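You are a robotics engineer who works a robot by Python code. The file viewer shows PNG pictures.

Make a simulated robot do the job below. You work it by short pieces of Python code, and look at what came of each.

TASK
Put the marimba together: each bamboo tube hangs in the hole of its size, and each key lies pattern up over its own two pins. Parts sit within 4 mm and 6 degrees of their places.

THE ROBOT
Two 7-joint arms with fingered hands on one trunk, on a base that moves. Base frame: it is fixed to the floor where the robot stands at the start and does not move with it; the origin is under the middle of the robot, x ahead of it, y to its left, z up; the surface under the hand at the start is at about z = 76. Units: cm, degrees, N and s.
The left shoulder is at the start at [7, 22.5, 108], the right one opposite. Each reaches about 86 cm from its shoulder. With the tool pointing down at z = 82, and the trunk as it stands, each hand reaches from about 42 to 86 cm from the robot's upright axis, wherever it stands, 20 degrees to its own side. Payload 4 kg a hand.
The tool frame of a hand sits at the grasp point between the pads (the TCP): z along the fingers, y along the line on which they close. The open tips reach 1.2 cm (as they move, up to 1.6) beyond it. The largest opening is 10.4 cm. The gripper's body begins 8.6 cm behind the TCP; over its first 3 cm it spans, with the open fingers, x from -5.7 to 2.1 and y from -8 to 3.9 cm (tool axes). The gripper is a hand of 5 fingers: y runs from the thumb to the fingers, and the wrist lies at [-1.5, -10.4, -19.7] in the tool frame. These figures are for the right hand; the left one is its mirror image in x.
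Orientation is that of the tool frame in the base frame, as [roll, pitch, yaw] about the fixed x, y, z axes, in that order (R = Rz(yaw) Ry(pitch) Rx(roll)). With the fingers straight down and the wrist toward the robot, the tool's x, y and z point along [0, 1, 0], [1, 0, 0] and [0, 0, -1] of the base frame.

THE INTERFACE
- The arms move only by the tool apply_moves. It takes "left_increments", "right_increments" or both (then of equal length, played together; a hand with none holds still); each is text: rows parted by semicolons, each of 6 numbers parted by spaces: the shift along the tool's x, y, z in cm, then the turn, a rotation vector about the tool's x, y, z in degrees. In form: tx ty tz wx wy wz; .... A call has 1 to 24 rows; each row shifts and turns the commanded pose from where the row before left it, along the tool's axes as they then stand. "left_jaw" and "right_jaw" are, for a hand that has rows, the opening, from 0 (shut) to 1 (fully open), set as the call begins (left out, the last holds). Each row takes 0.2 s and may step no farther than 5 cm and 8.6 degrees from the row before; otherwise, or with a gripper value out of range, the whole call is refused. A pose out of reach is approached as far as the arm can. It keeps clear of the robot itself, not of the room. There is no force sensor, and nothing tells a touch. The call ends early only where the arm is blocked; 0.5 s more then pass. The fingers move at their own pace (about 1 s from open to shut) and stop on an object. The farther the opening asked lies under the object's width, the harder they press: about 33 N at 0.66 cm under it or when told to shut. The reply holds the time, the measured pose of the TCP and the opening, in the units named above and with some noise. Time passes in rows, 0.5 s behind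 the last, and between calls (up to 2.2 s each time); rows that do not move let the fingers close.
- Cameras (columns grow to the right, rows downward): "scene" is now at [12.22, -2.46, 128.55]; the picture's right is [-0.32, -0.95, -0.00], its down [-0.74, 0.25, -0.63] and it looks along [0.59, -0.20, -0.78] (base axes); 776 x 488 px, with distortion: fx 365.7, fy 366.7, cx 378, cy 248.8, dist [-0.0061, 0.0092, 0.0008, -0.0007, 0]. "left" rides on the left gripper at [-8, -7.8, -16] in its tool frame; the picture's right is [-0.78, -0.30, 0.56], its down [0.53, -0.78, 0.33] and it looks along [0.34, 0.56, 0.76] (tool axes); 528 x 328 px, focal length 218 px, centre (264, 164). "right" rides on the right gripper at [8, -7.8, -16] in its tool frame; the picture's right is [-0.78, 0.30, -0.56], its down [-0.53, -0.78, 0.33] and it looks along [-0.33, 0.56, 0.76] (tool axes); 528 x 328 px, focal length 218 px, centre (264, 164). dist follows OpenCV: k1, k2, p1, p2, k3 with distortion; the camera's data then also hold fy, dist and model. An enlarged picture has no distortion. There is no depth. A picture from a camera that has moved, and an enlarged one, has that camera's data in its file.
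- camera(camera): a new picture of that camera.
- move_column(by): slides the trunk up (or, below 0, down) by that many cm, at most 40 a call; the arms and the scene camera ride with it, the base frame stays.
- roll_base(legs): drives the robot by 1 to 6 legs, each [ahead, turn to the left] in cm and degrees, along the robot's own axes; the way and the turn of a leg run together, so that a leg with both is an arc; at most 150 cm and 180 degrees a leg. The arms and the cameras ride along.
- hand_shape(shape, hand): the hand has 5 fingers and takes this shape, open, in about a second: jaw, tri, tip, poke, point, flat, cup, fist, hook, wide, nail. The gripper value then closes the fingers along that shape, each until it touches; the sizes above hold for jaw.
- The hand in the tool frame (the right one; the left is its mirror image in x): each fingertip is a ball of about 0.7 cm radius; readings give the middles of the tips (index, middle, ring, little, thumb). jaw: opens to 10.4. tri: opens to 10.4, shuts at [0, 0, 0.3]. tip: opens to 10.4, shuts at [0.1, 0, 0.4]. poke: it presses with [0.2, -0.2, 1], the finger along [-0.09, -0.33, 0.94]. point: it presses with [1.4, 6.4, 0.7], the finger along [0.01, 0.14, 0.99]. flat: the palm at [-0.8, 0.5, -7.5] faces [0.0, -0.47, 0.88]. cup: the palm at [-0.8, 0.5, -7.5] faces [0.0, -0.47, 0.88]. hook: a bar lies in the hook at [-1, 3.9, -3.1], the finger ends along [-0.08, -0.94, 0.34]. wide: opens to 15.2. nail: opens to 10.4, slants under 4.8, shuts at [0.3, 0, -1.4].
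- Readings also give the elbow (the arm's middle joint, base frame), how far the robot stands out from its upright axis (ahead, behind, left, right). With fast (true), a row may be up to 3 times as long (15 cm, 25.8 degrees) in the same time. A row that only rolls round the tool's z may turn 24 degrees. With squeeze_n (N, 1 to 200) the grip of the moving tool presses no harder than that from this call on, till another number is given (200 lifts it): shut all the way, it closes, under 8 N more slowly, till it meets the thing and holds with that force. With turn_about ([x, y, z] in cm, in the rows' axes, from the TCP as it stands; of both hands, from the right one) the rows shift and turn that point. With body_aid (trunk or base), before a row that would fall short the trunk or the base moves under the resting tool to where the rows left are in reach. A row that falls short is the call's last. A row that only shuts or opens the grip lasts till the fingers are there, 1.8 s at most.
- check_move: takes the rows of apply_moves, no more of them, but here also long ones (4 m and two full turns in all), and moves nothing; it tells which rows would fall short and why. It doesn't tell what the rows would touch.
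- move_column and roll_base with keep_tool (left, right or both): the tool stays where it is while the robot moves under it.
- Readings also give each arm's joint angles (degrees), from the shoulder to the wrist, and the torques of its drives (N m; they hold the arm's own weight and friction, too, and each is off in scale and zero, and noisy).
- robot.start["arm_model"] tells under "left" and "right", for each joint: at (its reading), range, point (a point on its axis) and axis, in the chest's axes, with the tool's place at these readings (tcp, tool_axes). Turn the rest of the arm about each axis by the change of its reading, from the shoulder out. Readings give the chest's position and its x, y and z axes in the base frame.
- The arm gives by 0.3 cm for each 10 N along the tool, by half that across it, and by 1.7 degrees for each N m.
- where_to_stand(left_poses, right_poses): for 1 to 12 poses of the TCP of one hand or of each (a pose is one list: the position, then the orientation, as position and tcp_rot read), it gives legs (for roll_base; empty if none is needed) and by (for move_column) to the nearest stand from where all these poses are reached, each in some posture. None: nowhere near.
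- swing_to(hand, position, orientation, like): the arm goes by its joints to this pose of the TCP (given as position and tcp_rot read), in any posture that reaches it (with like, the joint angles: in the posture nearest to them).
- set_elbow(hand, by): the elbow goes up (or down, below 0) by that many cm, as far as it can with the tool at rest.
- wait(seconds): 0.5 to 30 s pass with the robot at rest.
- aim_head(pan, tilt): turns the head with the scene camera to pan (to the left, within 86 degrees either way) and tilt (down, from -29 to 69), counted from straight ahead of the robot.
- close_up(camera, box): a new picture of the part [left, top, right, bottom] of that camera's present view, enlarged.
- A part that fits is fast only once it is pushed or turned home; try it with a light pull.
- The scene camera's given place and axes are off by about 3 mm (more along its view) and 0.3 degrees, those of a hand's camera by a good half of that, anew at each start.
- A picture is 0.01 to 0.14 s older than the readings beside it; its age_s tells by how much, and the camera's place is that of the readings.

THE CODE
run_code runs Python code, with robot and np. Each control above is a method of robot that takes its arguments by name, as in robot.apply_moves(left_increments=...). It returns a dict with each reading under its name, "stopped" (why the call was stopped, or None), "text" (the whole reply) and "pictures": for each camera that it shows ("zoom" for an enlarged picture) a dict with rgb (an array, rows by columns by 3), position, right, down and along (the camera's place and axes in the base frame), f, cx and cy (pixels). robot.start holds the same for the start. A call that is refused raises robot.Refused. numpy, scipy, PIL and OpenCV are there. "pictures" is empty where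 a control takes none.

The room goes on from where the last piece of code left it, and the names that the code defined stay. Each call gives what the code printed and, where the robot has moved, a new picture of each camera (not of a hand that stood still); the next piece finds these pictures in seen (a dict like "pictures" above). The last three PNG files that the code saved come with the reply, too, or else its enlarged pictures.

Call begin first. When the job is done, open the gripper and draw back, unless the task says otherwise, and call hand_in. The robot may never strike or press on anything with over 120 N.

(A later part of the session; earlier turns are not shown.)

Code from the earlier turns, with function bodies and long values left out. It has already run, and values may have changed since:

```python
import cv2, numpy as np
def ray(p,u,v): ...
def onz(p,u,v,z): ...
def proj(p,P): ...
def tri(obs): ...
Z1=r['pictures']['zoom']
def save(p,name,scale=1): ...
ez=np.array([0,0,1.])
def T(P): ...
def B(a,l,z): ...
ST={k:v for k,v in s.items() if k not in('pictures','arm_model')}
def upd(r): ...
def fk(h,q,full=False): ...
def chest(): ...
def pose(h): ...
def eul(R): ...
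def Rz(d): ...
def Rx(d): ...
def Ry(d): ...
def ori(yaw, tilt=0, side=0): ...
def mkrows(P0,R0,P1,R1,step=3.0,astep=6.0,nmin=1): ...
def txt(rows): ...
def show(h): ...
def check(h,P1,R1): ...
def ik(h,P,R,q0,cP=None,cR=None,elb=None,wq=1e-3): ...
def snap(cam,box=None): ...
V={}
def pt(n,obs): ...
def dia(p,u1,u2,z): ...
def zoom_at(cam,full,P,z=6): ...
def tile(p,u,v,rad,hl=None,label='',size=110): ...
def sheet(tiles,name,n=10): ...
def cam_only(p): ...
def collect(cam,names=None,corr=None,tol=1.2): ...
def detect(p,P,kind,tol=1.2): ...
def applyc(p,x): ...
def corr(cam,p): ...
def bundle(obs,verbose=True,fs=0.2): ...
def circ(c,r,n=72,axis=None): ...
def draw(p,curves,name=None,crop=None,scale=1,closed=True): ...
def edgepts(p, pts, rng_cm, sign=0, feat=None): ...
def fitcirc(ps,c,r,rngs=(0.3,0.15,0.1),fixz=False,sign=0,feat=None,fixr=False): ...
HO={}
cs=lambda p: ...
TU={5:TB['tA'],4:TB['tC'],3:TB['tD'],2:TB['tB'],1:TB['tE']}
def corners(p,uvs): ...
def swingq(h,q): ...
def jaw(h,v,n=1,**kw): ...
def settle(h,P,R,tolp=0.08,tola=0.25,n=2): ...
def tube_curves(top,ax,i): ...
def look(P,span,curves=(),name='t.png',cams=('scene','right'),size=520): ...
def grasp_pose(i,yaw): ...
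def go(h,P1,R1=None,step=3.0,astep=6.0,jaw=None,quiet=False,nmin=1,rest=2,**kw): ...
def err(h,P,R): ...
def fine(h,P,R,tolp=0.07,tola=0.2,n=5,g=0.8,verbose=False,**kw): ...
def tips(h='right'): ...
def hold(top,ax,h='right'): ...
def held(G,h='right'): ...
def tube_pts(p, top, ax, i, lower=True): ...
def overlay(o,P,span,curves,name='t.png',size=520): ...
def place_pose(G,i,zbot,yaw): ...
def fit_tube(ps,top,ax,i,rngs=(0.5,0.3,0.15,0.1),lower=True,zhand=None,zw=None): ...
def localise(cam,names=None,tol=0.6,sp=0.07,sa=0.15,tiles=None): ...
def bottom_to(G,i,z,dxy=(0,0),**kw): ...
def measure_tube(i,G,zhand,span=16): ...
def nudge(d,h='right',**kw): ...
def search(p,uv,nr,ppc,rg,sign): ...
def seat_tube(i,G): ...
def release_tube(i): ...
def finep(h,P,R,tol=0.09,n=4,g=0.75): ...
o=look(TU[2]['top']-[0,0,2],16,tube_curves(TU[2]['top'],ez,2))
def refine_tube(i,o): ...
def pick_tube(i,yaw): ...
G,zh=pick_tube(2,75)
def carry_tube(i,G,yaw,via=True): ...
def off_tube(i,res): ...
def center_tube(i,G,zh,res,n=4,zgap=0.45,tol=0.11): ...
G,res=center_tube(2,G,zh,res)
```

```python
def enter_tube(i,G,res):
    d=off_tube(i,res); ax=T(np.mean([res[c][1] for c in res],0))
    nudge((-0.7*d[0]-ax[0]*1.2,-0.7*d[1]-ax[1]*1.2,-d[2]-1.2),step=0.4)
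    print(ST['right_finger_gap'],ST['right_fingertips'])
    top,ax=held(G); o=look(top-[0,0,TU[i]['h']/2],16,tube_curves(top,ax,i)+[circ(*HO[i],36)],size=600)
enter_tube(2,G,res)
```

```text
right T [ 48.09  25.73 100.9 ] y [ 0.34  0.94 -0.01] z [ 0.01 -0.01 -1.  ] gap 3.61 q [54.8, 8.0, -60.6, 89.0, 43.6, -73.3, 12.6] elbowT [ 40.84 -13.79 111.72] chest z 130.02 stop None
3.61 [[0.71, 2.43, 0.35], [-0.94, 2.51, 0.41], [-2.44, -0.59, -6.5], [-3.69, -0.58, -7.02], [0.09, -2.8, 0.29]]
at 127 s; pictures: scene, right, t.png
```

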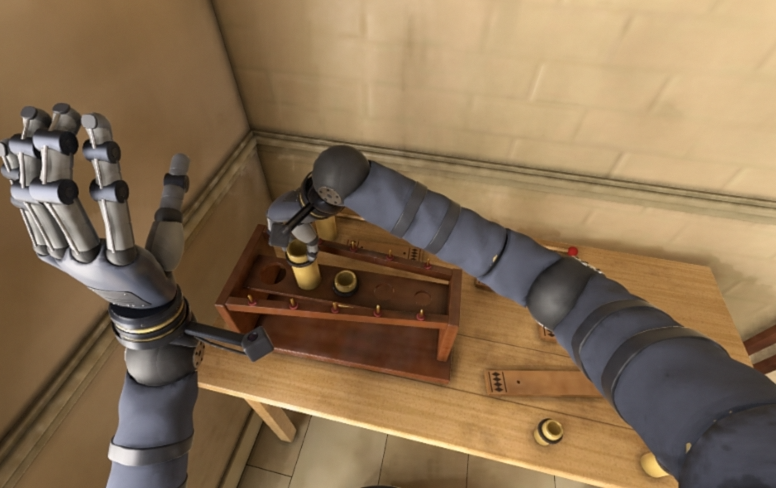

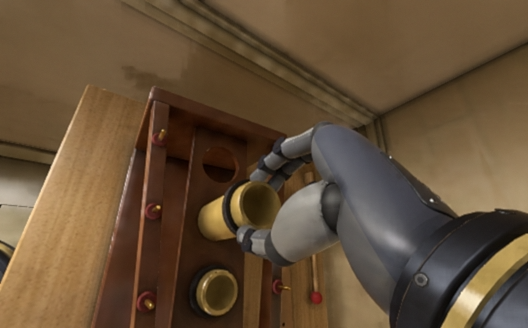

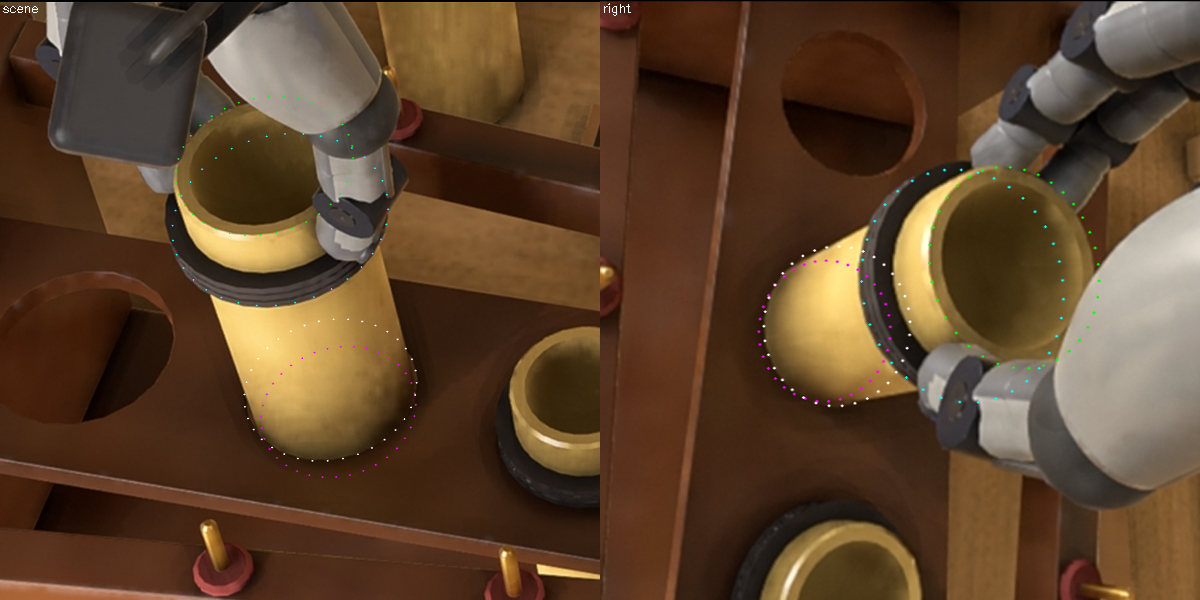

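```python
def seat_tube(i,G):
    for z in (95.0,93.7):
        top,ax=held(G); tg=HO[i][0].copy(); tg[2]=z; P0,R0=pose('right')
        if top[2]>z:
            r=go('right',P0+tg-top,R0,step=0.8)
            if r['stopped']: return False
    top,ax=held(G); print('top - hole',T(top-HO[i][0]),ST['right_finger_gap'],ST['right_fingertips'])
    return True
def release_tube(i):
    jaw('right',(2*TU[i]['ro']+0.9)/10.4,3); print(ST['right_finger_gap'])
    nudge((0,0,3),step=1); nudge((0,0,7),step=2)
    top=HO[i][0]+[0,0,2.2]; o=look(top,14,tube_curves(top,ez,i)[:2],size=600)
if seat_tube(2,G): release_tube(2)
```

```text
right T [48.49 25.8  94.68] y [ 0.34  0.94 -0.01] z [ 0.01 -0.01 -1.  ] gap 3.61 q [49.9, 8.1, -62.8, 84.3, 40.4, -65.9, 10.0] elbowT [ 38.99 -13.93 109.59] chest z 130.02 stop None
right T [48.34 25.66 93.57] y [ 0.34  0.94 -0.01] z [ 0.01 -0.01 -1.  ] gap 3.61 q [48.7, 8.3, -63.3, 83.9, 39.6, -64.5, 9.8] elbowT [ 38.49 -14.45 109.16] chest z 130.02 stop None
top - hole [0.02 0.01 2.81] 3.61 [[0.8, 2.23, 0.38], [-0.94, 2.51, 0.41], [-2.44, -0.59, -6.5], [-3.69, -0.58, -7.02], [-0.12, -2.81, 0.33]]
5.26
right T [48.16 25.42 96.29] y [ 0.34  0.94 -0.01] z [ 0.01 -0.01 -1.  ] gap 5.26 q [50.6, 8.5, -62.0, 86.7, 40.8, -68.3, 10.9] elbowT [ 39.26 -14.39 109.9 ] chest z 130.02 stop None
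right T [ 48.19  25.49 103.44] y [ 0.34  0.94 -0.01] z [ 0.01 -0.01 -1.  ] gap 5.26 q [57.1, 8.4, -59.3, 90.9, 45.5, -76.3, 13.4] elbowT [ 41.5  -13.58 112.82] chest z 130.05 stop None
at 134 s; pictures: scene, right, t.png
```

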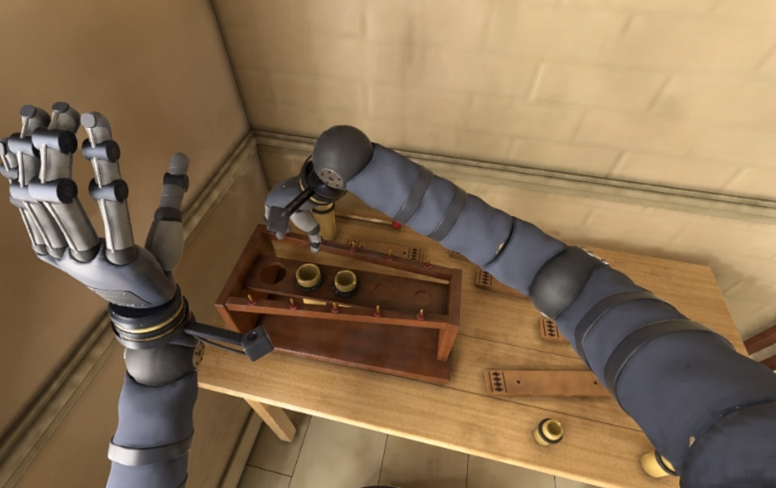

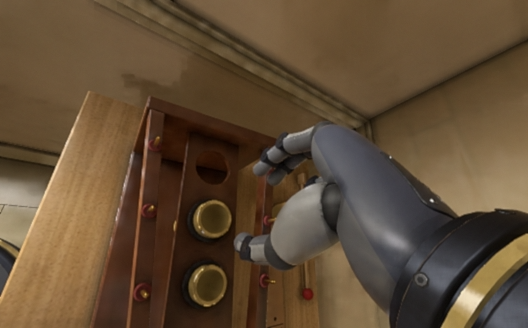

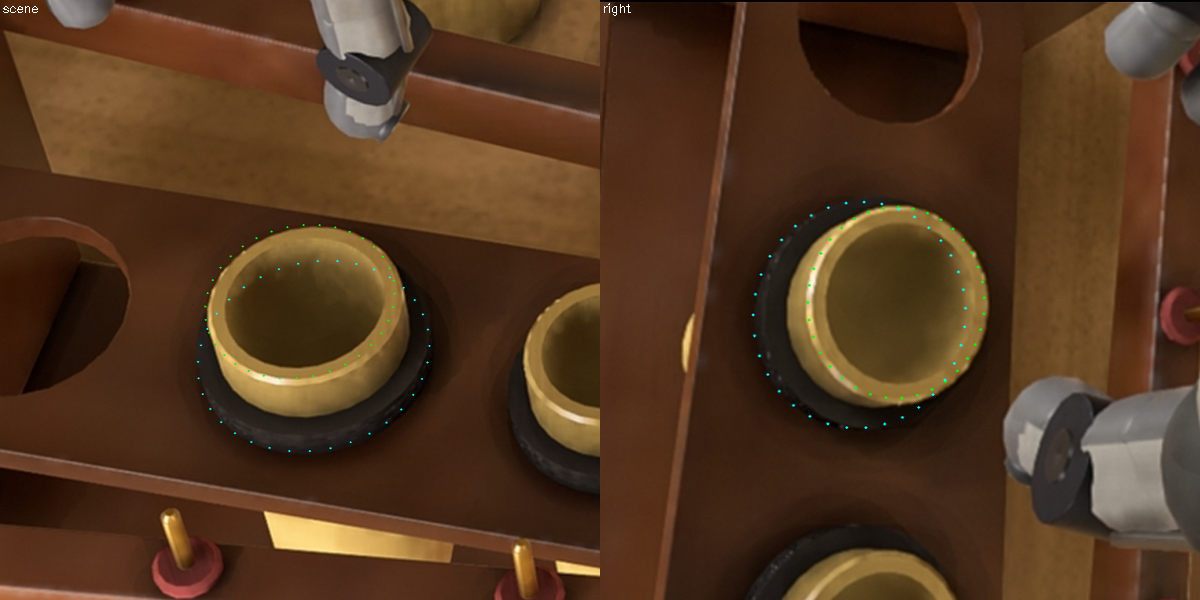

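```python
def approach_tube(i,yaw):
    P,R=grasp_pose(i,yaw)
    go('right',B(47,-12,105),ori(65),jaw=(2*TU[i]['ro']+2.2)/10.4)
    go('right',P+[0,0,13],R); go('right',P+[0,0,3],R,step=2); finep('right',P+[0,0,3],R)
    o=look(TU[i]['top']-[0,0,2],16,tube_curves(TU[i]['top'],ez,i)); refine_tube(i,o)
approach_tube(4,65)
```

```text
right T [ 47.29 -11.81 104.81] y [ 0.42  0.91 -0.  ] z [-0.01  0.   -1.  ] gap 5.47 q [25.4, 78.3, -31.4, 128.7, 81.1, -55.4, -4.1] elbowT [ 27.91 -48.23 123.95] chest z 130.05 stop None
right T [ 33.41 -41.13  96.19] y [0.42 0.91 0.  ] z [ 0.  0. -1.] gap 5.48 q [62.1, 124.2, -107.7, 112.9, 144.4, -40.2, -102.3] elbowT [  7.67 -50.78 137.45] chest z 129.76 stop None
right T [ 34.2  -41.21  86.06] y [ 0.43  0.9  -0.  ] z [-0.  0. -1.] gap 5.48 q [76.5, 111.4, -131.5, 101.3, 150.9, -32.3, -113.8] elbowT [ 13.08 -52.29 131.05] chest z 129.76 stop None
finep 3 (array([-0.03, -0.1 , -0.02]), array([ 0.13,  0.27, -0.2 ]))
fit top [ 33.84 -40.92  83.81] bottom [ 33.9  -40.95  76.18] tilt deg [-0.44  0.2 ] med 0.019 273
fit top [ 33.94 -40.9   83.63] bottom [ 33.99 -40.87  76.  ] tilt deg [-0.38 -0.16] med 0.015 147
shift [0.04 0.15 0.  ]
at 145 s; pictures: scene, right, t.png
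```

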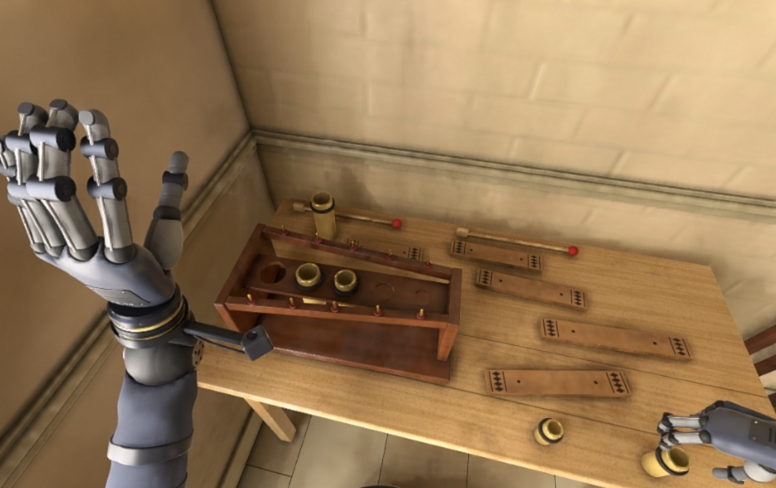

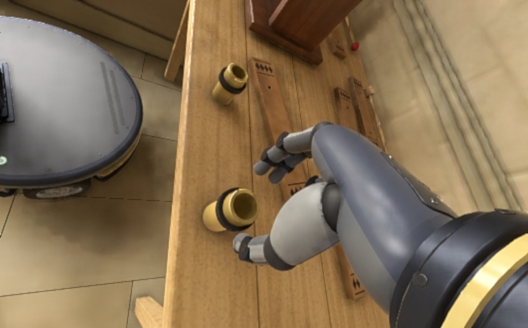

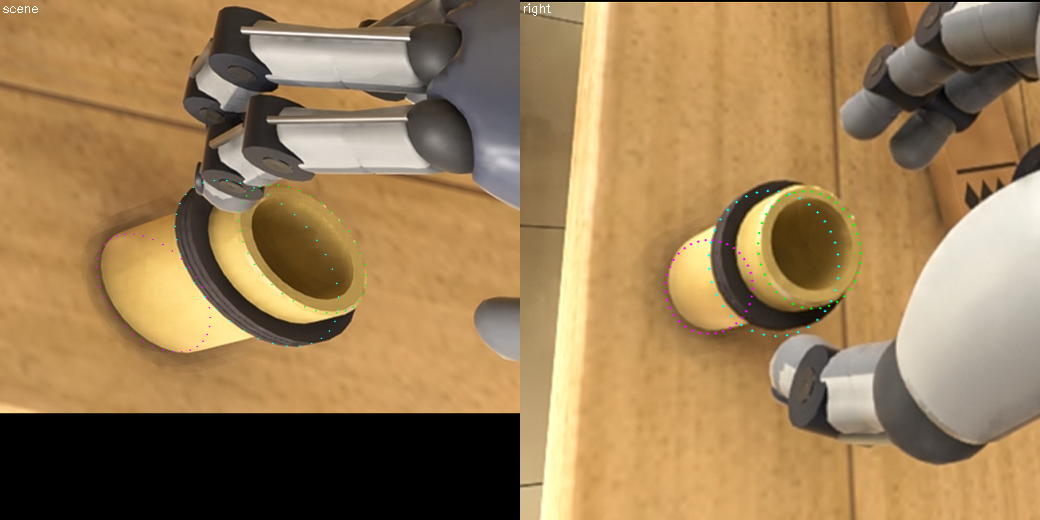

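```python
G,zh=pick_tube(4,65)
if 2.2<ST['right_finger_gap']<3.5:
    carry_tube(4,G,70)
    G,res=measure_tube(4,G,zh,span=15)
    G,res=center_tube(4,G,zh,res)
```

```text
finep 3 (array([0.03, 0.16, 0.03]), array([ 0.14, -0.18, -0.1 ]))
2.65 [[0.85, 1.81, 0.43], [-0.87, 2.08, 0.46], [-2.5, -0.55, -6.35], [-3.6, -0.84, -6.92], [-0.02, -2.52, 0.29]]
(array([-0.02, -0.09, -0.37]), array([-0.  ,  0.01, -1.  ]))
right T [ 33.95 -41.    86.21] y [0.42 0.91 0.  ] z [ 0.  0. -1.] gap 2.56 q [77.3, 112.2, -131.8, 101.9, 149.8, -32.5, -113.7] elbowT [ 12.68 -52.36 130.98] chest z 129.76 stop None
fit top [ 33.82 -41.23  86.58] bottom [ 33.82 -41.28  78.95] tilt deg [-0.    0.41] med 0.016 141
(array([ 0.02, -0.26, -0.37]), array([ 0.  ,  0.01, -1.  ])) 2.56
right T [ 33.92 -40.92  98.41] y [0.42 0.91 0.  ] z [ 0.  0. -1.] gap 2.64 q [62.5, 125.8, -103.8, 114.3, 141.6, -43.0, -97.6] elbowT [  6.97 -50.82 137.86] chest z 129.98 stop None
right T [ 47.19 -14.71 106.35] y [0.35 0.94 0.01] z [-0.    0.01 -1.  ] gap 2.54 q [43.2, 88.7, -50.9, 126.8, 96.3, -48.2, -18.8] elbowT [ 25.89 -49.93 129.46] chest z 129.98 stop None
right T [ 48.82  10.6  106.23] y [0.34 0.94 0.01] z [ 0.01  0.01 -1.  ] gap 2.72 q [58.7, 36.0, -59.3, 113.1, 60.9, -72.8, 14.3] elbowT [ 42.06 -28.93 116.54] chest z 129.98 stop None
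right T [49.38 11.08 99.18] y [0.34 0.94 0.01] z [-0.    0.01 -1.  ] gap 2.72 q [51.5, 35.5, -62.4, 108.7, 54.7, -64.8, 11.3] elbowT [ 40.25 -29.11 113.34] chest z 130.09 stop None
fit top [49.38 10.72 99.55] bottom [49.06 10.56 91.93] tilt deg [2.4  1.23] med 0.02 120
in hand (array([-0.13, -0.34, -0.37]), array([-0.03,  0.04, -1.  ]))
scene ['F1', 'F2', 'F3', 'F4', 'F5'] corr [-0.02  0.    0.02  0.01  0.01  0.01] rms before/after 0.014 0.005
right ['F1', 'F2', 'F3', 'F4', 'F5'] corr [-0.08 -0.08  0.02  0.07 -0.08  0.04] rms before/after 0.115 0.003
fit top [49.25 10.8  99.55] bottom [48.93 10.66 91.93] tilt deg [2.41 1.09] med 0.017 122
fit top [49.27 10.79 99.55] bottom [49.08 10.57 91.92] tilt deg [1.42 1.63] med 0.026 134
scene bottom - hole [ 0.04 -0.12  0.79] top - hole [0.23 0.1  8.42]
right bottom - hole [-0.11 -0.03  0.8 ] top - hole [0.21 0.12 8.42]
offset [-0.04 -0.07  0.79]
fit top [49.48 10.83 99.17] bottom [49.15 10.72 91.55] tilt deg [2.48 0.81] med 0.018 120
in hand (array([-0.11, -0.21, -0.37]), array([-0.03,  0.04, -1.  ]))
scene ['F1', 'F2', 'F3', 'F4', 'F5'] corr [-0.02  0.    0.03  0.    0.01  0.02] rms before/after 0.009 0.004
right ['F1', 'F2', 'F3', 'F4', 'F5'] corr [-0.04 -0.03  0.01  0.03 -0.05  0.02] rms before/after 0.056 0.002
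fit top [49.41 10.86 99.17] bottom [49.08 10.77 91.55] tilt deg [2.49 0.7 ] med 0.019 117
fit top [49.43 10.84 99.17] bottom [49.23 10.73 91.54] tilt deg [1.45 0.81] med 0.021 128
scene bottom - hole [0.19 0.04 0.41] top - hole [0.39 0.15 8.04]
right bottom - hole [0.03 0.08 0.42] top - hole [0.37 0.17 8.04]
offset [0.11 0.06 0.41]
fit top [49.32 10.72 99.2 ] bottom [49.   10.63 91.58] tilt deg [2.47 0.64] med 0.023 122
in hand (array([-0.07, -0.26, -0.37]), array([-0.03,  0.04, -1.  ]))
scene ['F1', 'F2', 'F3', 'F4', 'F5'] corr [-0.02  0.    0.02  0.    0.01  0.01] rms before/after 0.009 0.005
right ['F1', 'F2', 'F3', 'F4', 'F5'] corr [-0.04 -0.1   0.07 -0.03 -0.01  0.04] rms before/after 0.072 0.003
fit top [49.27 10.82 99.2 ] bottom [48.96 10.73 91.58] tilt deg [2.39 0.66] med 0.02 122
fit top [49.29 10.81 99.2 ] bottom [49.09 10.7  91.57] tilt deg [1.48 0.83] med 0.021 127
scene bottom - hole [0.05 0.02 0.44] top - hole [0.25 0.13 8.07]
right bottom - hole [-0.08  0.04  0.45] top - hole [0.23 0.13 8.07]
offset [-0.02  0.03  0.44]
final offset [-0.02  0.03  0.44]
at 165 s; pictures: scene, right, t.png
```

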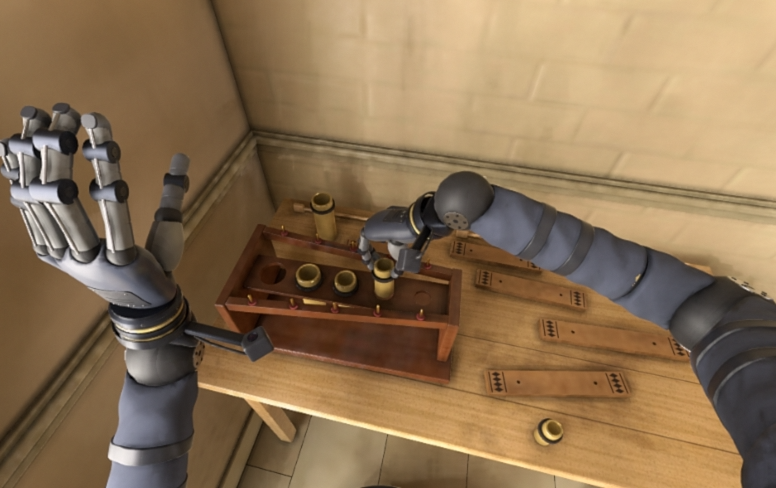

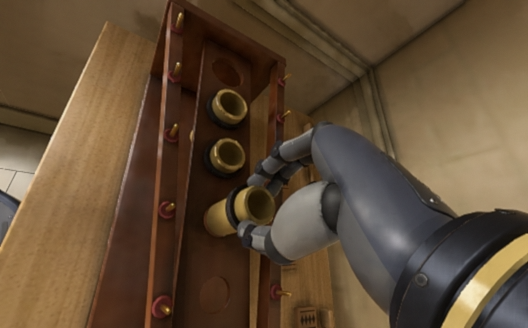

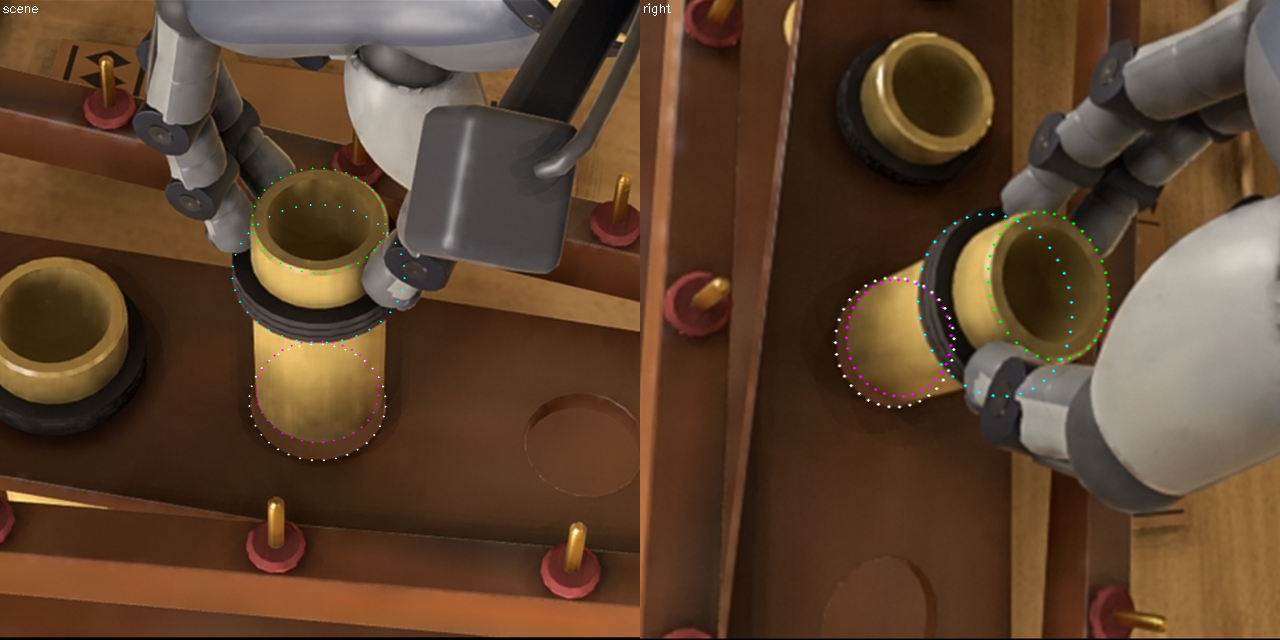

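```python
enter_tube(4,G,res)
```

```text
right T [49.26 10.88 97.24] y [0.34 0.94 0.01] z [ 0.    0.01 -1.  ] gap 2.69 q [49.7, 35.6, -63.1, 107.7, 53.2, -62.7, 10.5] elbowT [ 39.93 -29.28 112.62] chest z 130.09 stop None
2.69 [[0.85, 1.81, 0.43], [-0.9, 1.93, 0.4], [-2.57, -0.62, -6.52], [-3.69, -0.52, -7.04], [0.04, -2.37, 0.29]]
at 167 s; pictures: scene, right, t.png
```

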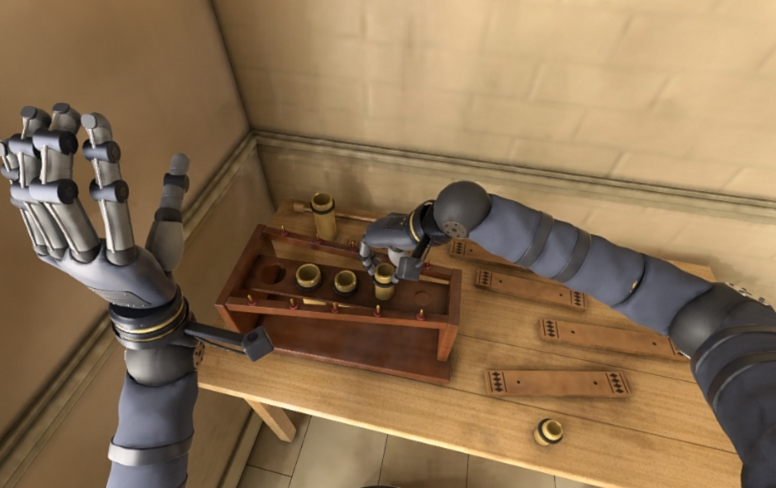

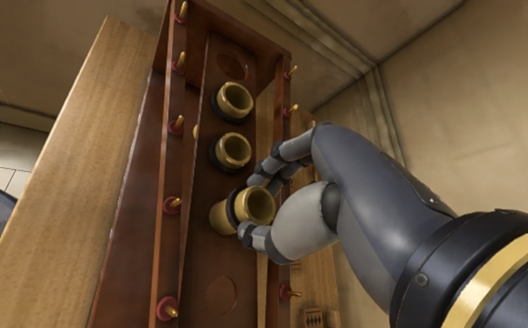

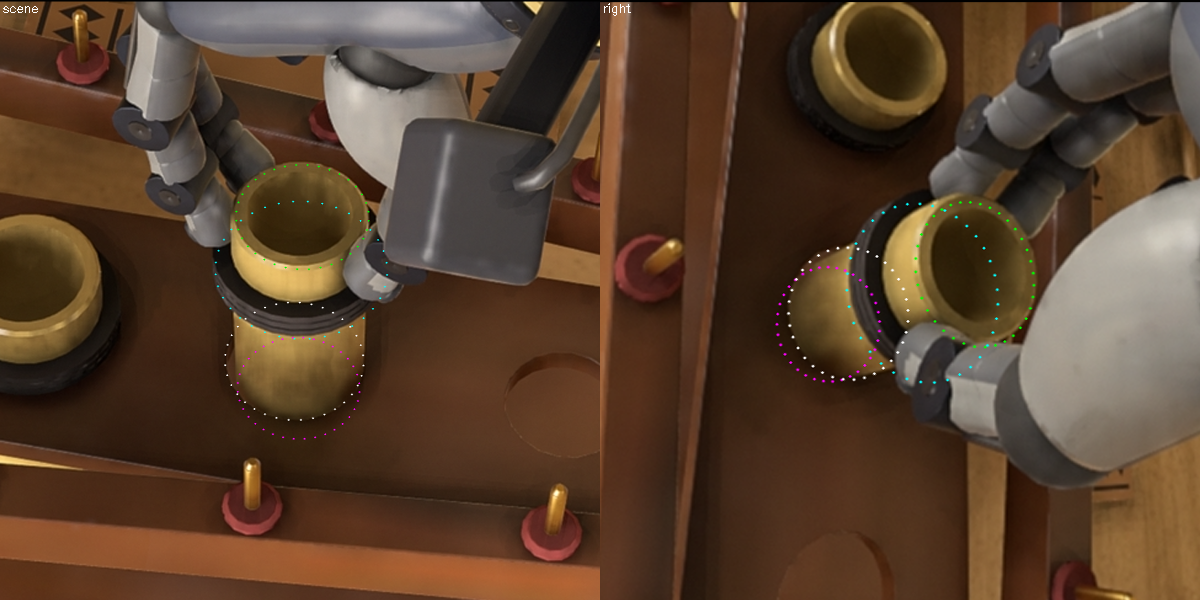

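```python
def seat_tube(i,G):
    for z in (95.0,93.9,93.5):
        top,ax=held(G); tg=HO[i][0].copy(); tg[2]=z; P0,R0=pose('right')
        if top[2]>z+0.12:
            r=go('right',P0+(tg-top)*[0.8,0.8,1],R0,step=0.7,quiet=True)
            if r['stopped']: return False
    top,ax=held(G); print('top - hole',T(top-HO[i][0]),ST['right_finger_gap'],ST['right_fingertips'])
    return True
if seat_tube(4,G): release_tube(4)
```

```text
top - hole [-0.08  0.01  2.36] 2.69 [[0.85, 1.81, 0.43], [-0.9, 1.93, 0.4], [-2.57, -0.62, -6.52], [-3.69, -0.52, -7.04], [0.04, -2.37, 0.29]]
4.22
right T [48.75 11.05 96.1 ] y [0.34 0.94 0.01] z [ 0.    0.01 -1.  ] gap 4.22 q [48.2, 35.1, -63.3, 107.4, 51.5, -61.9, 10.7] elbowT [ 39.72 -29.52 111.92] chest z 130.09 stop None
right T [ 49.1   11.08 103.16] y [0.34 0.94 0.01] z [ 0.    0.01 -1.  ] gap 4.22 q [54.7, 35.1, -59.7, 111.5, 57.4, -70.1, 13.1] elbowT [ 41.03 -28.98 114.83] chest z 130.08 stop None
at 173 s; pictures: scene, right, t.png
```

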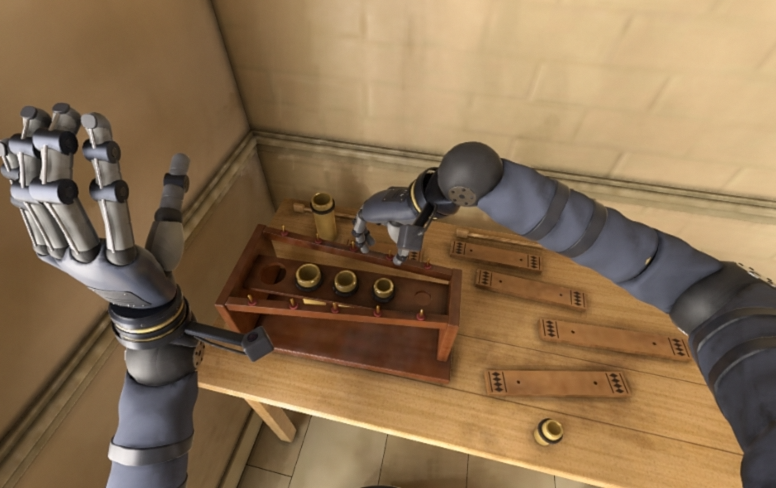

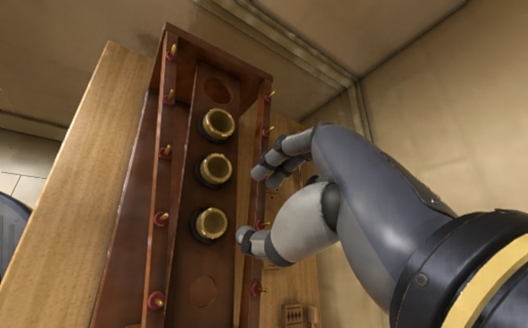

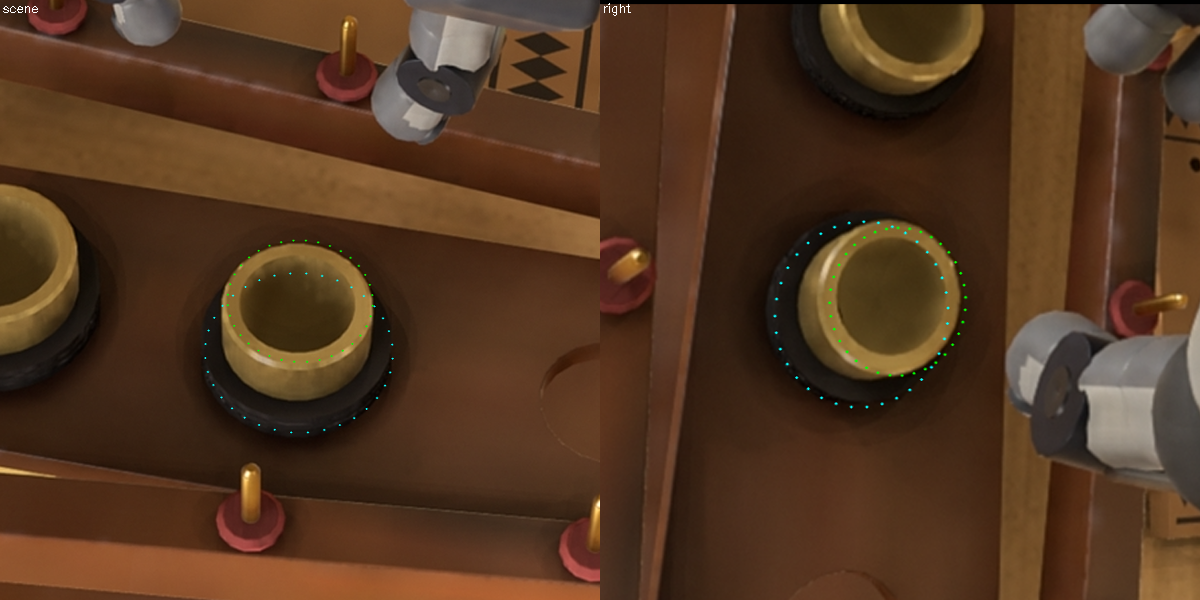

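```python
approach_tube(5,65)
```

```text
right T [ 46.81 -12.11 105.07] y [0.42 0.91 0.01] z [ 0.  0. -1.] gap 5.04 q [38.4, 82.8, -46.9, 129.7, 82.4, -50.0, -3.3] elbowT [ 27.85 -49.   126.47] chest z 130.09 stop None
right T [ 34.23 -22.42  94.49] y [ 0.43  0.9  -0.01] z [-0.   -0.01 -1.  ] gap 5.04 q [27.1, 106.5, -80.5, 137.3, 57.9, -8.5, -1.6] elbowT [ 20.41 -50.96 137.08] chest z 130.14 stop None
right T [ 34.37 -22.76  84.83] y [ 0.42  0.91 -0.  ] z [ 0. -0. -1.] gap 5.04 q [58.3, 91.6, -121.4, 123.2, 3.4, -5.7, 44.8] elbowT [ 23.76 -50.84 128.85] chest z 130.19 stop None
finep 3 (array([ 0.09,  0.1 , -0.04]), array([-0.17, -0.14,  0.3 ]))
fit top [ 34.32 -22.61  82.11] bottom [ 34.4  -22.64  76.09] tilt deg [-0.78  0.26] med 0.021 286
fit top [ 34.36 -22.61  82.02] bottom [ 34.43 -22.58  76.  ] tilt deg [-0.64 -0.24] med 0.021 152
shift [-0.01  0.03 -0.  ]
at 182 s; pictures: scene, right, t.png
```

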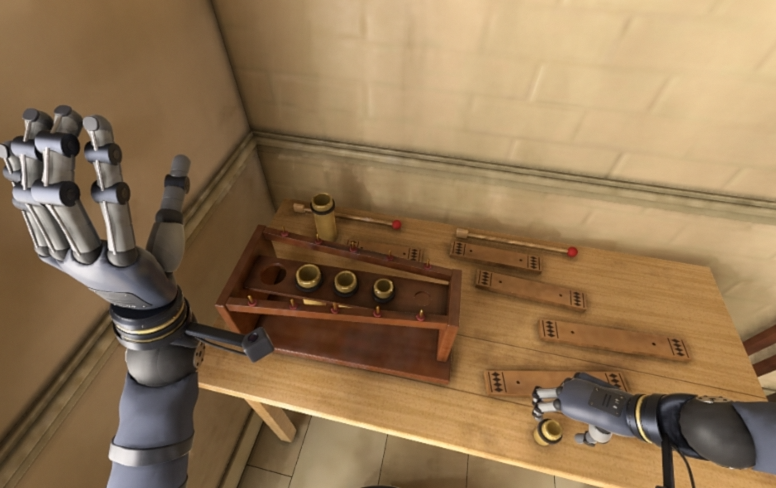

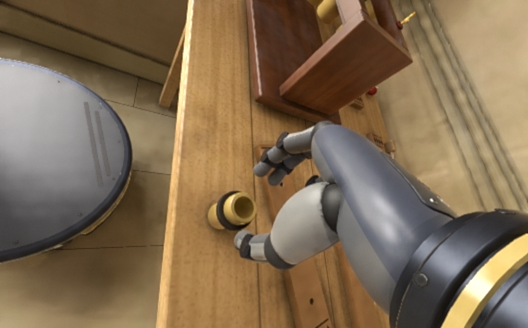

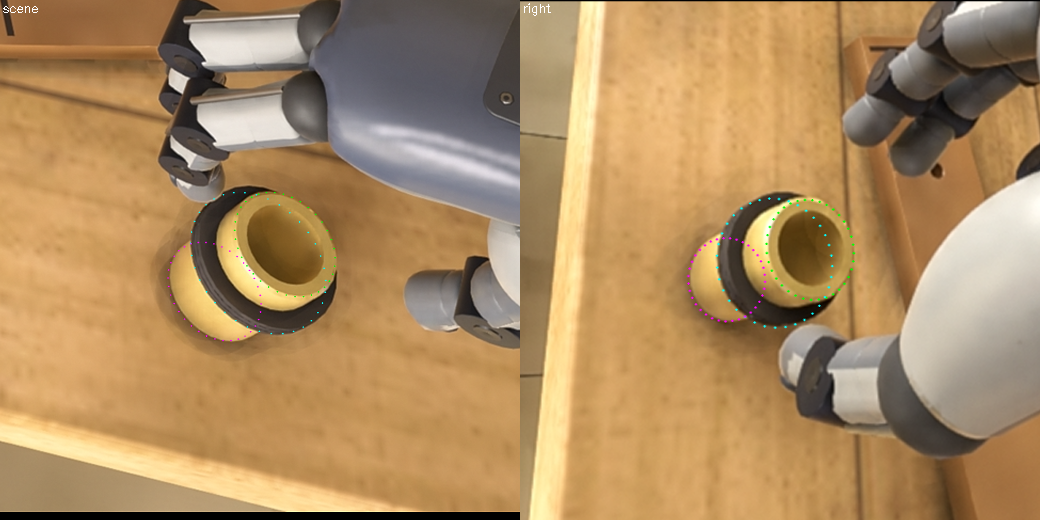

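```python
pt('end wall back inner',[(cs(V['s2b']),601,176),(cs(Z1),669,140)])
pt('end wall front outer',[(cs(V['s2b']),628,410),(cs(Z1),712,262)])
for n,p,uv in (('R inner back',V['s2b'],(601,176)),('R inner front',V['s2b'],(582,402)),('L inner back',V['s2a'],(326,125)),('L inner front',V['s2a'],(196,376)),('L outer front',V['s2a'],(166,374))):
    print(n,T(onz(cs(p),*uv,93.7)))
G,zh=pick_tube(5,65)
if 1.7<ST['right_finger_gap']<3.0:
    carry_tube(5,G,55)
    G,res=measure_tube(5,G,zh,span=14)
    G,res=center_tube(5,G,zh,res)
```

```text
end wall back inner [55.28 -1.24 93.85] [0.02, 0.02]
end wall front outer [43.62 -3.53 93.63] [0.06, 0.06]
R inner back [55.4  -1.28 93.7 ]
R inner front [43.52 -1.67 93.7 ]
L inner back [57.87 38.07 93.7 ]
L inner front [38.42 37.25 93.7 ]
L outer front [38.15 38.95 93.7 ]
finep 3 (array([-0.15,  0.18,  0.04]), array([ 0.18, -0.08, -0.3 ]))
2.43 [[0.8, 1.66, 0.4], [-0.82, 2.05, 0.28], [-2.51, -0.54, -6.41], [-3.62, -0.55, -7.0], [-0.09, -2.2, 0.26]]
(array([-0.23, -0.01, -0.36]), array([ 0.  ,  0.01, -1.  ]))
right T [ 34.31 -22.75  84.63] y [0.43 0.9  0.01] z [ 0.  0. -1.] gap 2.43 q [52.9, 91.0, -116.6, 122.9, -8.2, -5.7, 56.9] elbowT [ 24.2  -50.77 128.89] chest z 130.19 stop None
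fit top [ 34.33 -22.92  84.99] bottom [ 34.22 -22.89  78.97] tilt deg [ 1.02 -0.35] med 0.019 125
(array([-0.09, -0.15, -0.36]), array([-0.02,  0.01, -1.  ])) 2.43
right T [ 34.37 -22.5   97.13] y [0.43 0.9  0.  ] z [-0.  0. -1.] gap 2.43 q [10.5, 113.2, -64.8, 139.7, 44.8, -2.1, 16.4] elbowT [ 22.02 -49.41 141.67] chest z 130.17 stop None
right T [ 47.02 -15.22 104.62] y [0.57 0.82 0.01] z [ 0.02 -0.   -1.  ] gap 2.25 q [-13.4, 97.2, -4.4, 132.8, 73.7, -35.4, 12.7] elbowT [ 26.41 -49.79 134.07] chest z 130.48 stop None
right T [ 48.89   3.5  104.5 ] y [0.57 0.82 0.01] z [ 0.02 -0.   -1.  ] gap 2.24 q [-61.3, 139.4, 42.9, 124.0, 50.4, -32.2, 68.4] elbowT [ 42.09 -31.31 141.3 ] chest z 130.23 stop None
right T [49.65  3.34 97.93] y [0.57 0.82 0.01] z [ 0.02 -0.   -1.  ] gap 2.19 q [-66.7, 146.6, 34.0, 118.9, 27.1, -26.5, 90.4] elbowT [ 43.92 -27.57 140.  ] chest z 130.31 stop None
fit top [49.67  3.1  98.29] bottom [49.82  3.   92.27] tilt deg [-1.46  0.95] med 0.014 118
in hand (array([-0.16, -0.18, -0.36]), array([ 0.01,  0.01, -1.  ]))
scene ['F1', 'F2', 'F3', 'F4', 'F5'] corr [-0.02  0.    0.03  0.01 -0.   -0.01] rms before/after 0.016 0.006
right ['F2', 'F3', 'F4', 'F5'] corr [-0.01 -0.06  0.02  0.02  0.02  0.09] rms before/after 0.058 0.002
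fit top [49.67  3.18 98.29] bottom [49.82  3.08 92.27] tilt deg [-1.45  0.91] med 0.015 120
fit top [49.68  3.17 98.29] bottom [49.93  3.06 92.28] tilt deg [-2.39  1.04] med 0.015 127
scene bottom - hole [ 0.61 -0.23  1.15] top - hole [ 0.36 -0.12  7.16]
right bottom - hole [ 0.51 -0.21  1.14] top - hole [ 0.35 -0.11  7.16]
offset [ 0.56 -0.22  1.15]
fit top [49.67  3.09 98.3 ] bottom [49.85  3.01 92.28] tilt deg [-1.67  0.76] med 0.014 114
in hand (array([-0.16, -0.19, -0.36]), array([ 0.01,  0.  , -1.  ]))
scene ['F1', 'F2', 'F3', 'F4', 'F5'] corr [-0.    0.    0.03  0.01  0.    0.01] rms before/after 0.011 0.004
right ['B3', 'F2', 'F3', 'F4', 'F5'] corr [ 0.01 -0.05  0.05  0.03 -0.06  0.12] rms before/after 0.054 0.003
fit top [49.67  3.16 98.3 ] bottom [49.84  3.08 92.28] tilt deg [-1.65  0.72] med 0.017 113
fit top [49.69  3.15 98.3 ] bottom [49.93  3.04 92.29] tilt deg [-2.3   1.03] med 0.018 124
scene bottom - hole [ 0.61 -0.25  1.16] top - hole [ 0.37 -0.14  7.17]
right bottom - hole [ 0.52 -0.2   1.15] top - hole [ 0.35 -0.13  7.17]
offset [ 0.57 -0.22  1.16]
fit top [49.32  2.99 98.15] bottom [49.5   2.91 92.13] tilt deg [-1.69  0.77] med 0.017 112
in hand (array([-0.08, -0.14, -0.36]), array([ 0.01,  0.  , -1.  ]))
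scene ['F1', 'F2', 'F3', 'F4', 'F5'] corr [-0.01  0.    0.02  0.01 -0.   -0.  ] rms before/after 0.013 0.005
right ['F2', 'F3', 'F4', 'F5'] corr [ 0.05  0.01  0.03  0.01  0.09 -0.02] rms before/after 0.077 0.003
fit top [49.42  2.98 98.15] bottom [49.6   2.9  92.14] tilt deg [-1.73  0.75] med 0.013 111
fit top [49.43  2.97 98.15] bottom [49.68  2.87 92.14] tilt deg [-2.44  0.93] med 0.015 126
scene bottom - hole [ 0.37 -0.42  1.01] top - hole [ 0.11 -0.32  7.02]
right bottom - hole [ 0.28 -0.39  1.01] top - hole [ 0.1  -0.31  7.02]
offset [ 0.32 -0.4   1.01]
fit top [49.46  3.1  98.02] bottom [49.51  3.03 92.  ] tilt deg [-0.5   0.64] med 0.015 111
in hand (array([-0.25, -0.08, -0.36]), array([-0.01,  0.01, -1.  ]))
scene ['F1', 'F2', 'F3', 'F4', 'F5'] corr [-0.01  0.    0.03  0.    0.01  0.01] rms before/after 0.011 0.008
right ['B4', 'F2', 'F3', 'F4', 'F5'] corr [-0.03  0.02  0.19 -0.02 -0.01  0.05] rms before/after 0.078 0.017
fit top [49.43  3.11 98.01] bottom [49.51  3.04 91.99] tilt deg [-0.81  0.61] med 0.013 118
fit top [49.44  3.07 98.01] bottom [49.62  2.97 92.  ] tilt deg [-1.76  0.92] med 0.013 125
scene bottom - hole [ 0.3  -0.31  0.87] top - hole [ 0.12 -0.22  6.88]
right bottom - hole [ 0.19 -0.24  0.86] top - hole [ 0.11 -0.18  6.88]
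offset [ 0.25 -0.28  0.87]
fit top [49.4   2.94 98.1 ] bottom [49.41  2.88 92.08] tilt deg [-0.08  0.61] med 0.015 117
in hand (array([-0.23, -0.15, -0.36]), array([-0.01,  0.02, -1.  ]))
scene ['F1', 'F2', 'F3', 'F4', 'F5'] corr [-0.01  0.    0.03  0.    0.    0.  ] rms before/after 0.011 0.008
right ['F2', 'F3', 'F4', 'F5'] corr [-0.05 -0.08 -0.05  0.03 -0.07  0.12] rms before/after 0.118 0.005
fit top [49.32  3.03 98.1 ] bottom [49.3   2.97 92.08] tilt deg [0.2  0.62] med 0.012 115
fit top [49.33  3.   98.1 ] bottom [49.44  2.93 92.08] tilt deg [-1.01  0.72] med 0.016 132
scene bottom - hole [ 0.12 -0.36  0.95] top - hole [ 0.02 -0.28  6.97]
right bottom - hole [-0.02 -0.32  0.95] top - hole [ 0.01 -0.25  6.97]
final offset [ 0.05 -0.34  0.95]
at 202 s; pictures: scene, right, t.png
```

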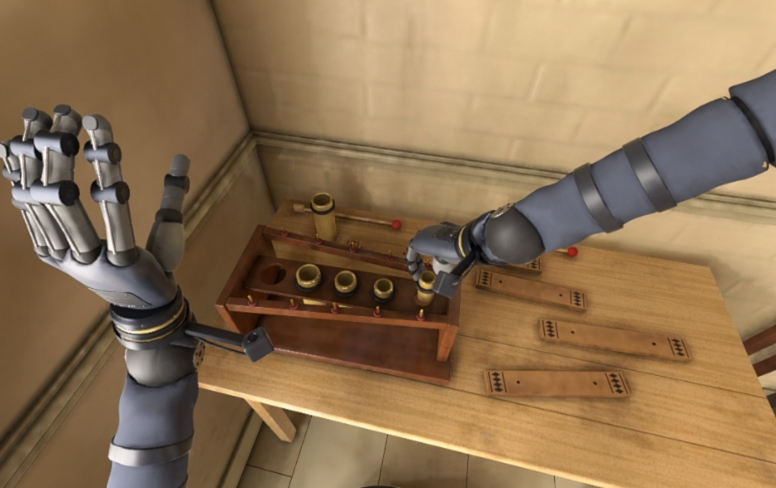

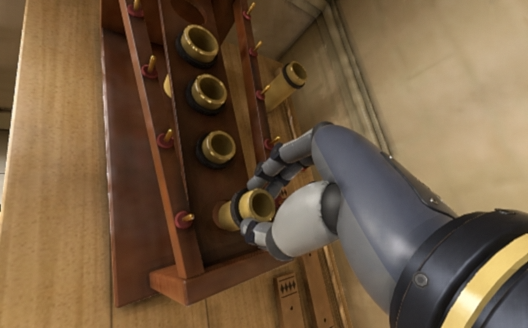

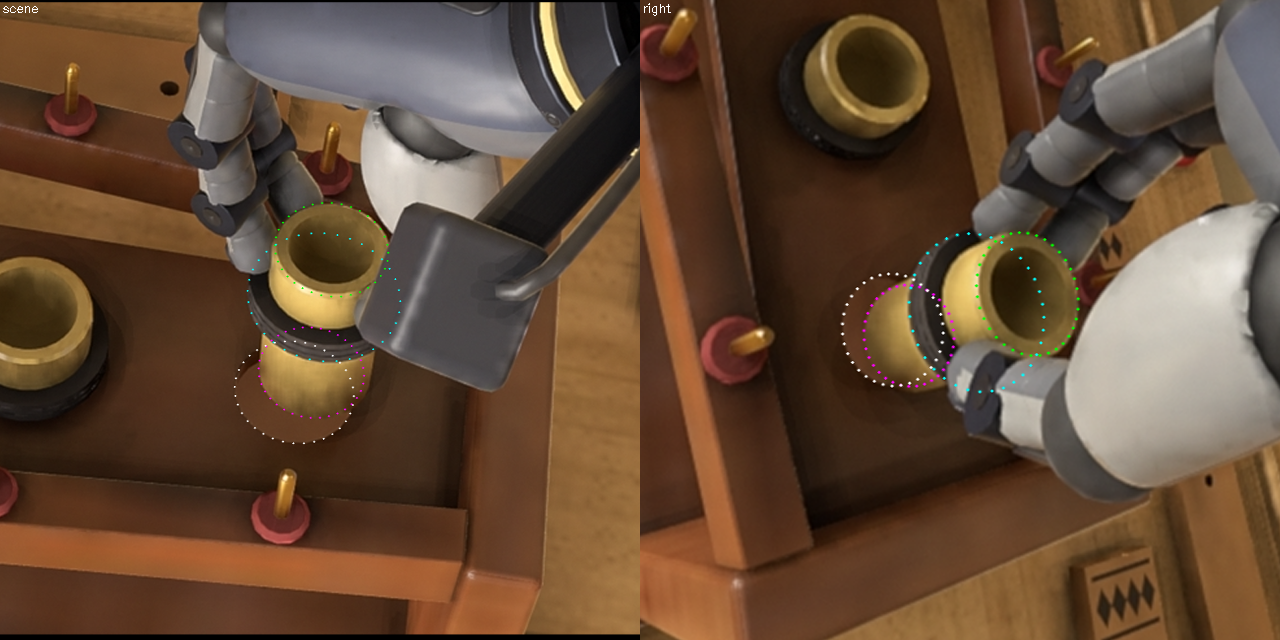

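```python
print(ST['text'])
r=nudge((0,0,8),step=1.5); print(r['text'][:300])
r=upd(robot.set_elbow(hand='right',by=-22)); show('right')
```

```text
time_s: 202.0
left_position: [38.26, 15.84, 132.67]
left_tcp_rot: [48.7, -6.9, 80.8]
left_finger_gap: 10.38
left_shape: jaw
left_fingertips: [[-0.55, 5.75, 0.28], [1.09, 5.83, 0.43], [2.75, 6.07, 0.0], [4.27, 5.73, -1.95], [-0.03, -5.8, 0.19]]
left_joint angles: [-8.5, 5.4, -6.2, 131.4, -3.9, 46.2, 4.3]
left_joint torques: [4.42, -0.65, 0.83, 7.53, 0.15, 0.12, -0.03]
left_elbow: [4.15, 25.61, 97.68]
right_position: [47.92, -12.03, 97.74]
right_tcp_rot: [179.4, 1.1, 127.6]
right_finger_gap: 2.08
right_shape: tri
right_fingertips: [[0.8, 1.66, 0.4], [-0.91, 1.83, 0.37], [-2.64, -0.49, -6.42], [-3.69, -0.43, -7.01], [-0.11, -2.18, 0.33]]
right_joint angles: [-66.3, 146.6, 33.6, 119.8, 25.9, -27.1, 91.8]
right_joint torques: [14.27, 2.27, 5.64, -0.74, -0.49, 0.01, 0.0]
right_elbow: [33.44, -39.48, 139.69]
right hand out of reach, approached as far as the arm can: row 1 (row 1: joint 1, 2 at its end (1 is at the shoulder); short by 0.5 cm and 0.0 degrees)
right joints allow a turn about the tool's z of: [0.0, -10.0]
trunk travel left (down, up): [-79.7, 14.3]
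robot x, y, heading: [0.28, 0.01, 0.2]
stands out: [53.3, 27.0, 30.8, 47.4]
chest position: [0.01, 0.01, 130.3]
chest axes: [[1.0, 0.0, -0.0001], [0.0, 1.0, 0.0002], [0.0001, -0.0002, 1.0]]
head pan, tilt: [-5.0, 51.1]
right T [ 49.19   3.18 105.79] y [0.57 0.82 0.01] z [ 0.02 -0.   -1.  ] gap 2.07 q [-50.5, 147.2, 31.1, 124.1, 46.2, -22.5, 80.1] elbowT [ 40.52 -28.72 146.5 ] chest z 130.29 stop None
time_s: 203.8
left_position: [38.3, 15.87, 132.65]
left_tcp_rot: [48.9, -6.8, 80.9]
left_finger_gap: 10.38
left_shape: jaw
left_fingertips: [[-0.55, 5.75, 0.28], [1.09, 5.83, 0.43], [2.75, 6.07, 0.0], [4.27, 5.73, -1.95], [-0.03, -5.8, 0.19]]
left_joint angles: [-8.5, 5.4, -6.2, 131.4, -3.9, 46.2, 4
right T [ 49.19   3.14 105.77] y [0.57 0.82 0.01] z [ 0.02 -0.   -1.  ] gap 2.08 q [-65.8, 133.9, 51.5, 124.1, 57.5, -37.5, 57.1] elbowT [ 41.71 -34.12 138.78] chest z 130.22 stop None
at 205 s; pictures: scene, right
```

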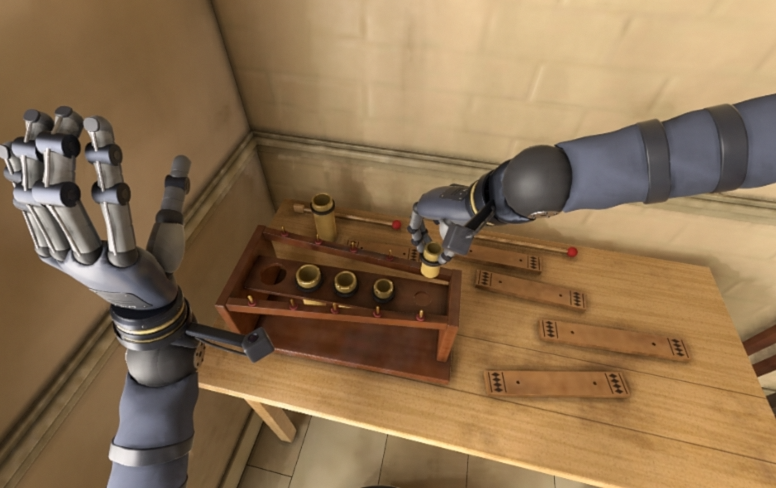

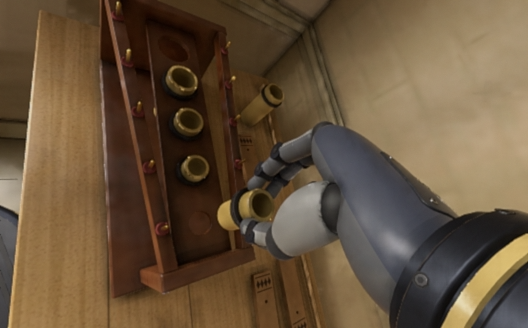

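```python
def go(h,P1,R1=None,step=3.0,astep=6.0,jaw=None,quiet=False,nmin=1,rest=2,**kw):
    P0,R0=pose(h)
    if R1 is None: R1=R0
    rows=mkrows(P0,R0,np.array(P1,float),R1,step,astep,nmin)+[np.zeros(6)]*rest
    for i in range(0,len(rows),24):
        a={h+'_increments':txt(rows[i:i+24])}
        if jaw is not None: a[h+'_jaw']=float(jaw)
        r=upd(robot.apply_moves(**a,**kw))
        sh=[l for l in r['text'].split('\n') if 'out of reach' in l]
        if sh and not r['stopped']: r['stopped']=sh[0]
        if r['stopped']: print('STOPPED',r['stopped']); break
    if not quiet: show(h)
    return r
go('right',B(48,-8,107),step=2)
go('right',B(47,-20,107),step=2)
r=upd(robot.set_elbow(hand='right',by=-15)); show('right')
```

```text
right T [ 47.93  -7.84 106.88] y [0.57 0.82 0.01] z [ 0.02 -0.   -1.  ] gap 2.17 q [-38.8, 119.4, 21.4, 132.3, 65.7, -26.5, 40.0] elbowT [ 33.73 -42.77 142.01] chest z 130.1 stop None
right T [ 47.01 -20.13 106.98] y [0.57 0.82 0.01] z [ 0.02 -0.   -1.  ] gap 2.07 q [7.7, 113.3, -29.9, 130.7, 102.7, -21.9, -12.6] elbowT [ 22.77 -48.58 142.44] chest z 130.08 stop None
right T [ 46.97 -20.19 106.9 ] y [0.57 0.82 0.01] z [ 0.02 -0.   -1.  ] gap 2.27 q [110.3, 100.4, -115.5, 130.7, 87.6, -50.8, -8.3] elbowT [ 20.19 -51.45 127.62] chest z 130.16 stop None
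at 212 s; pictures: scene, right
```

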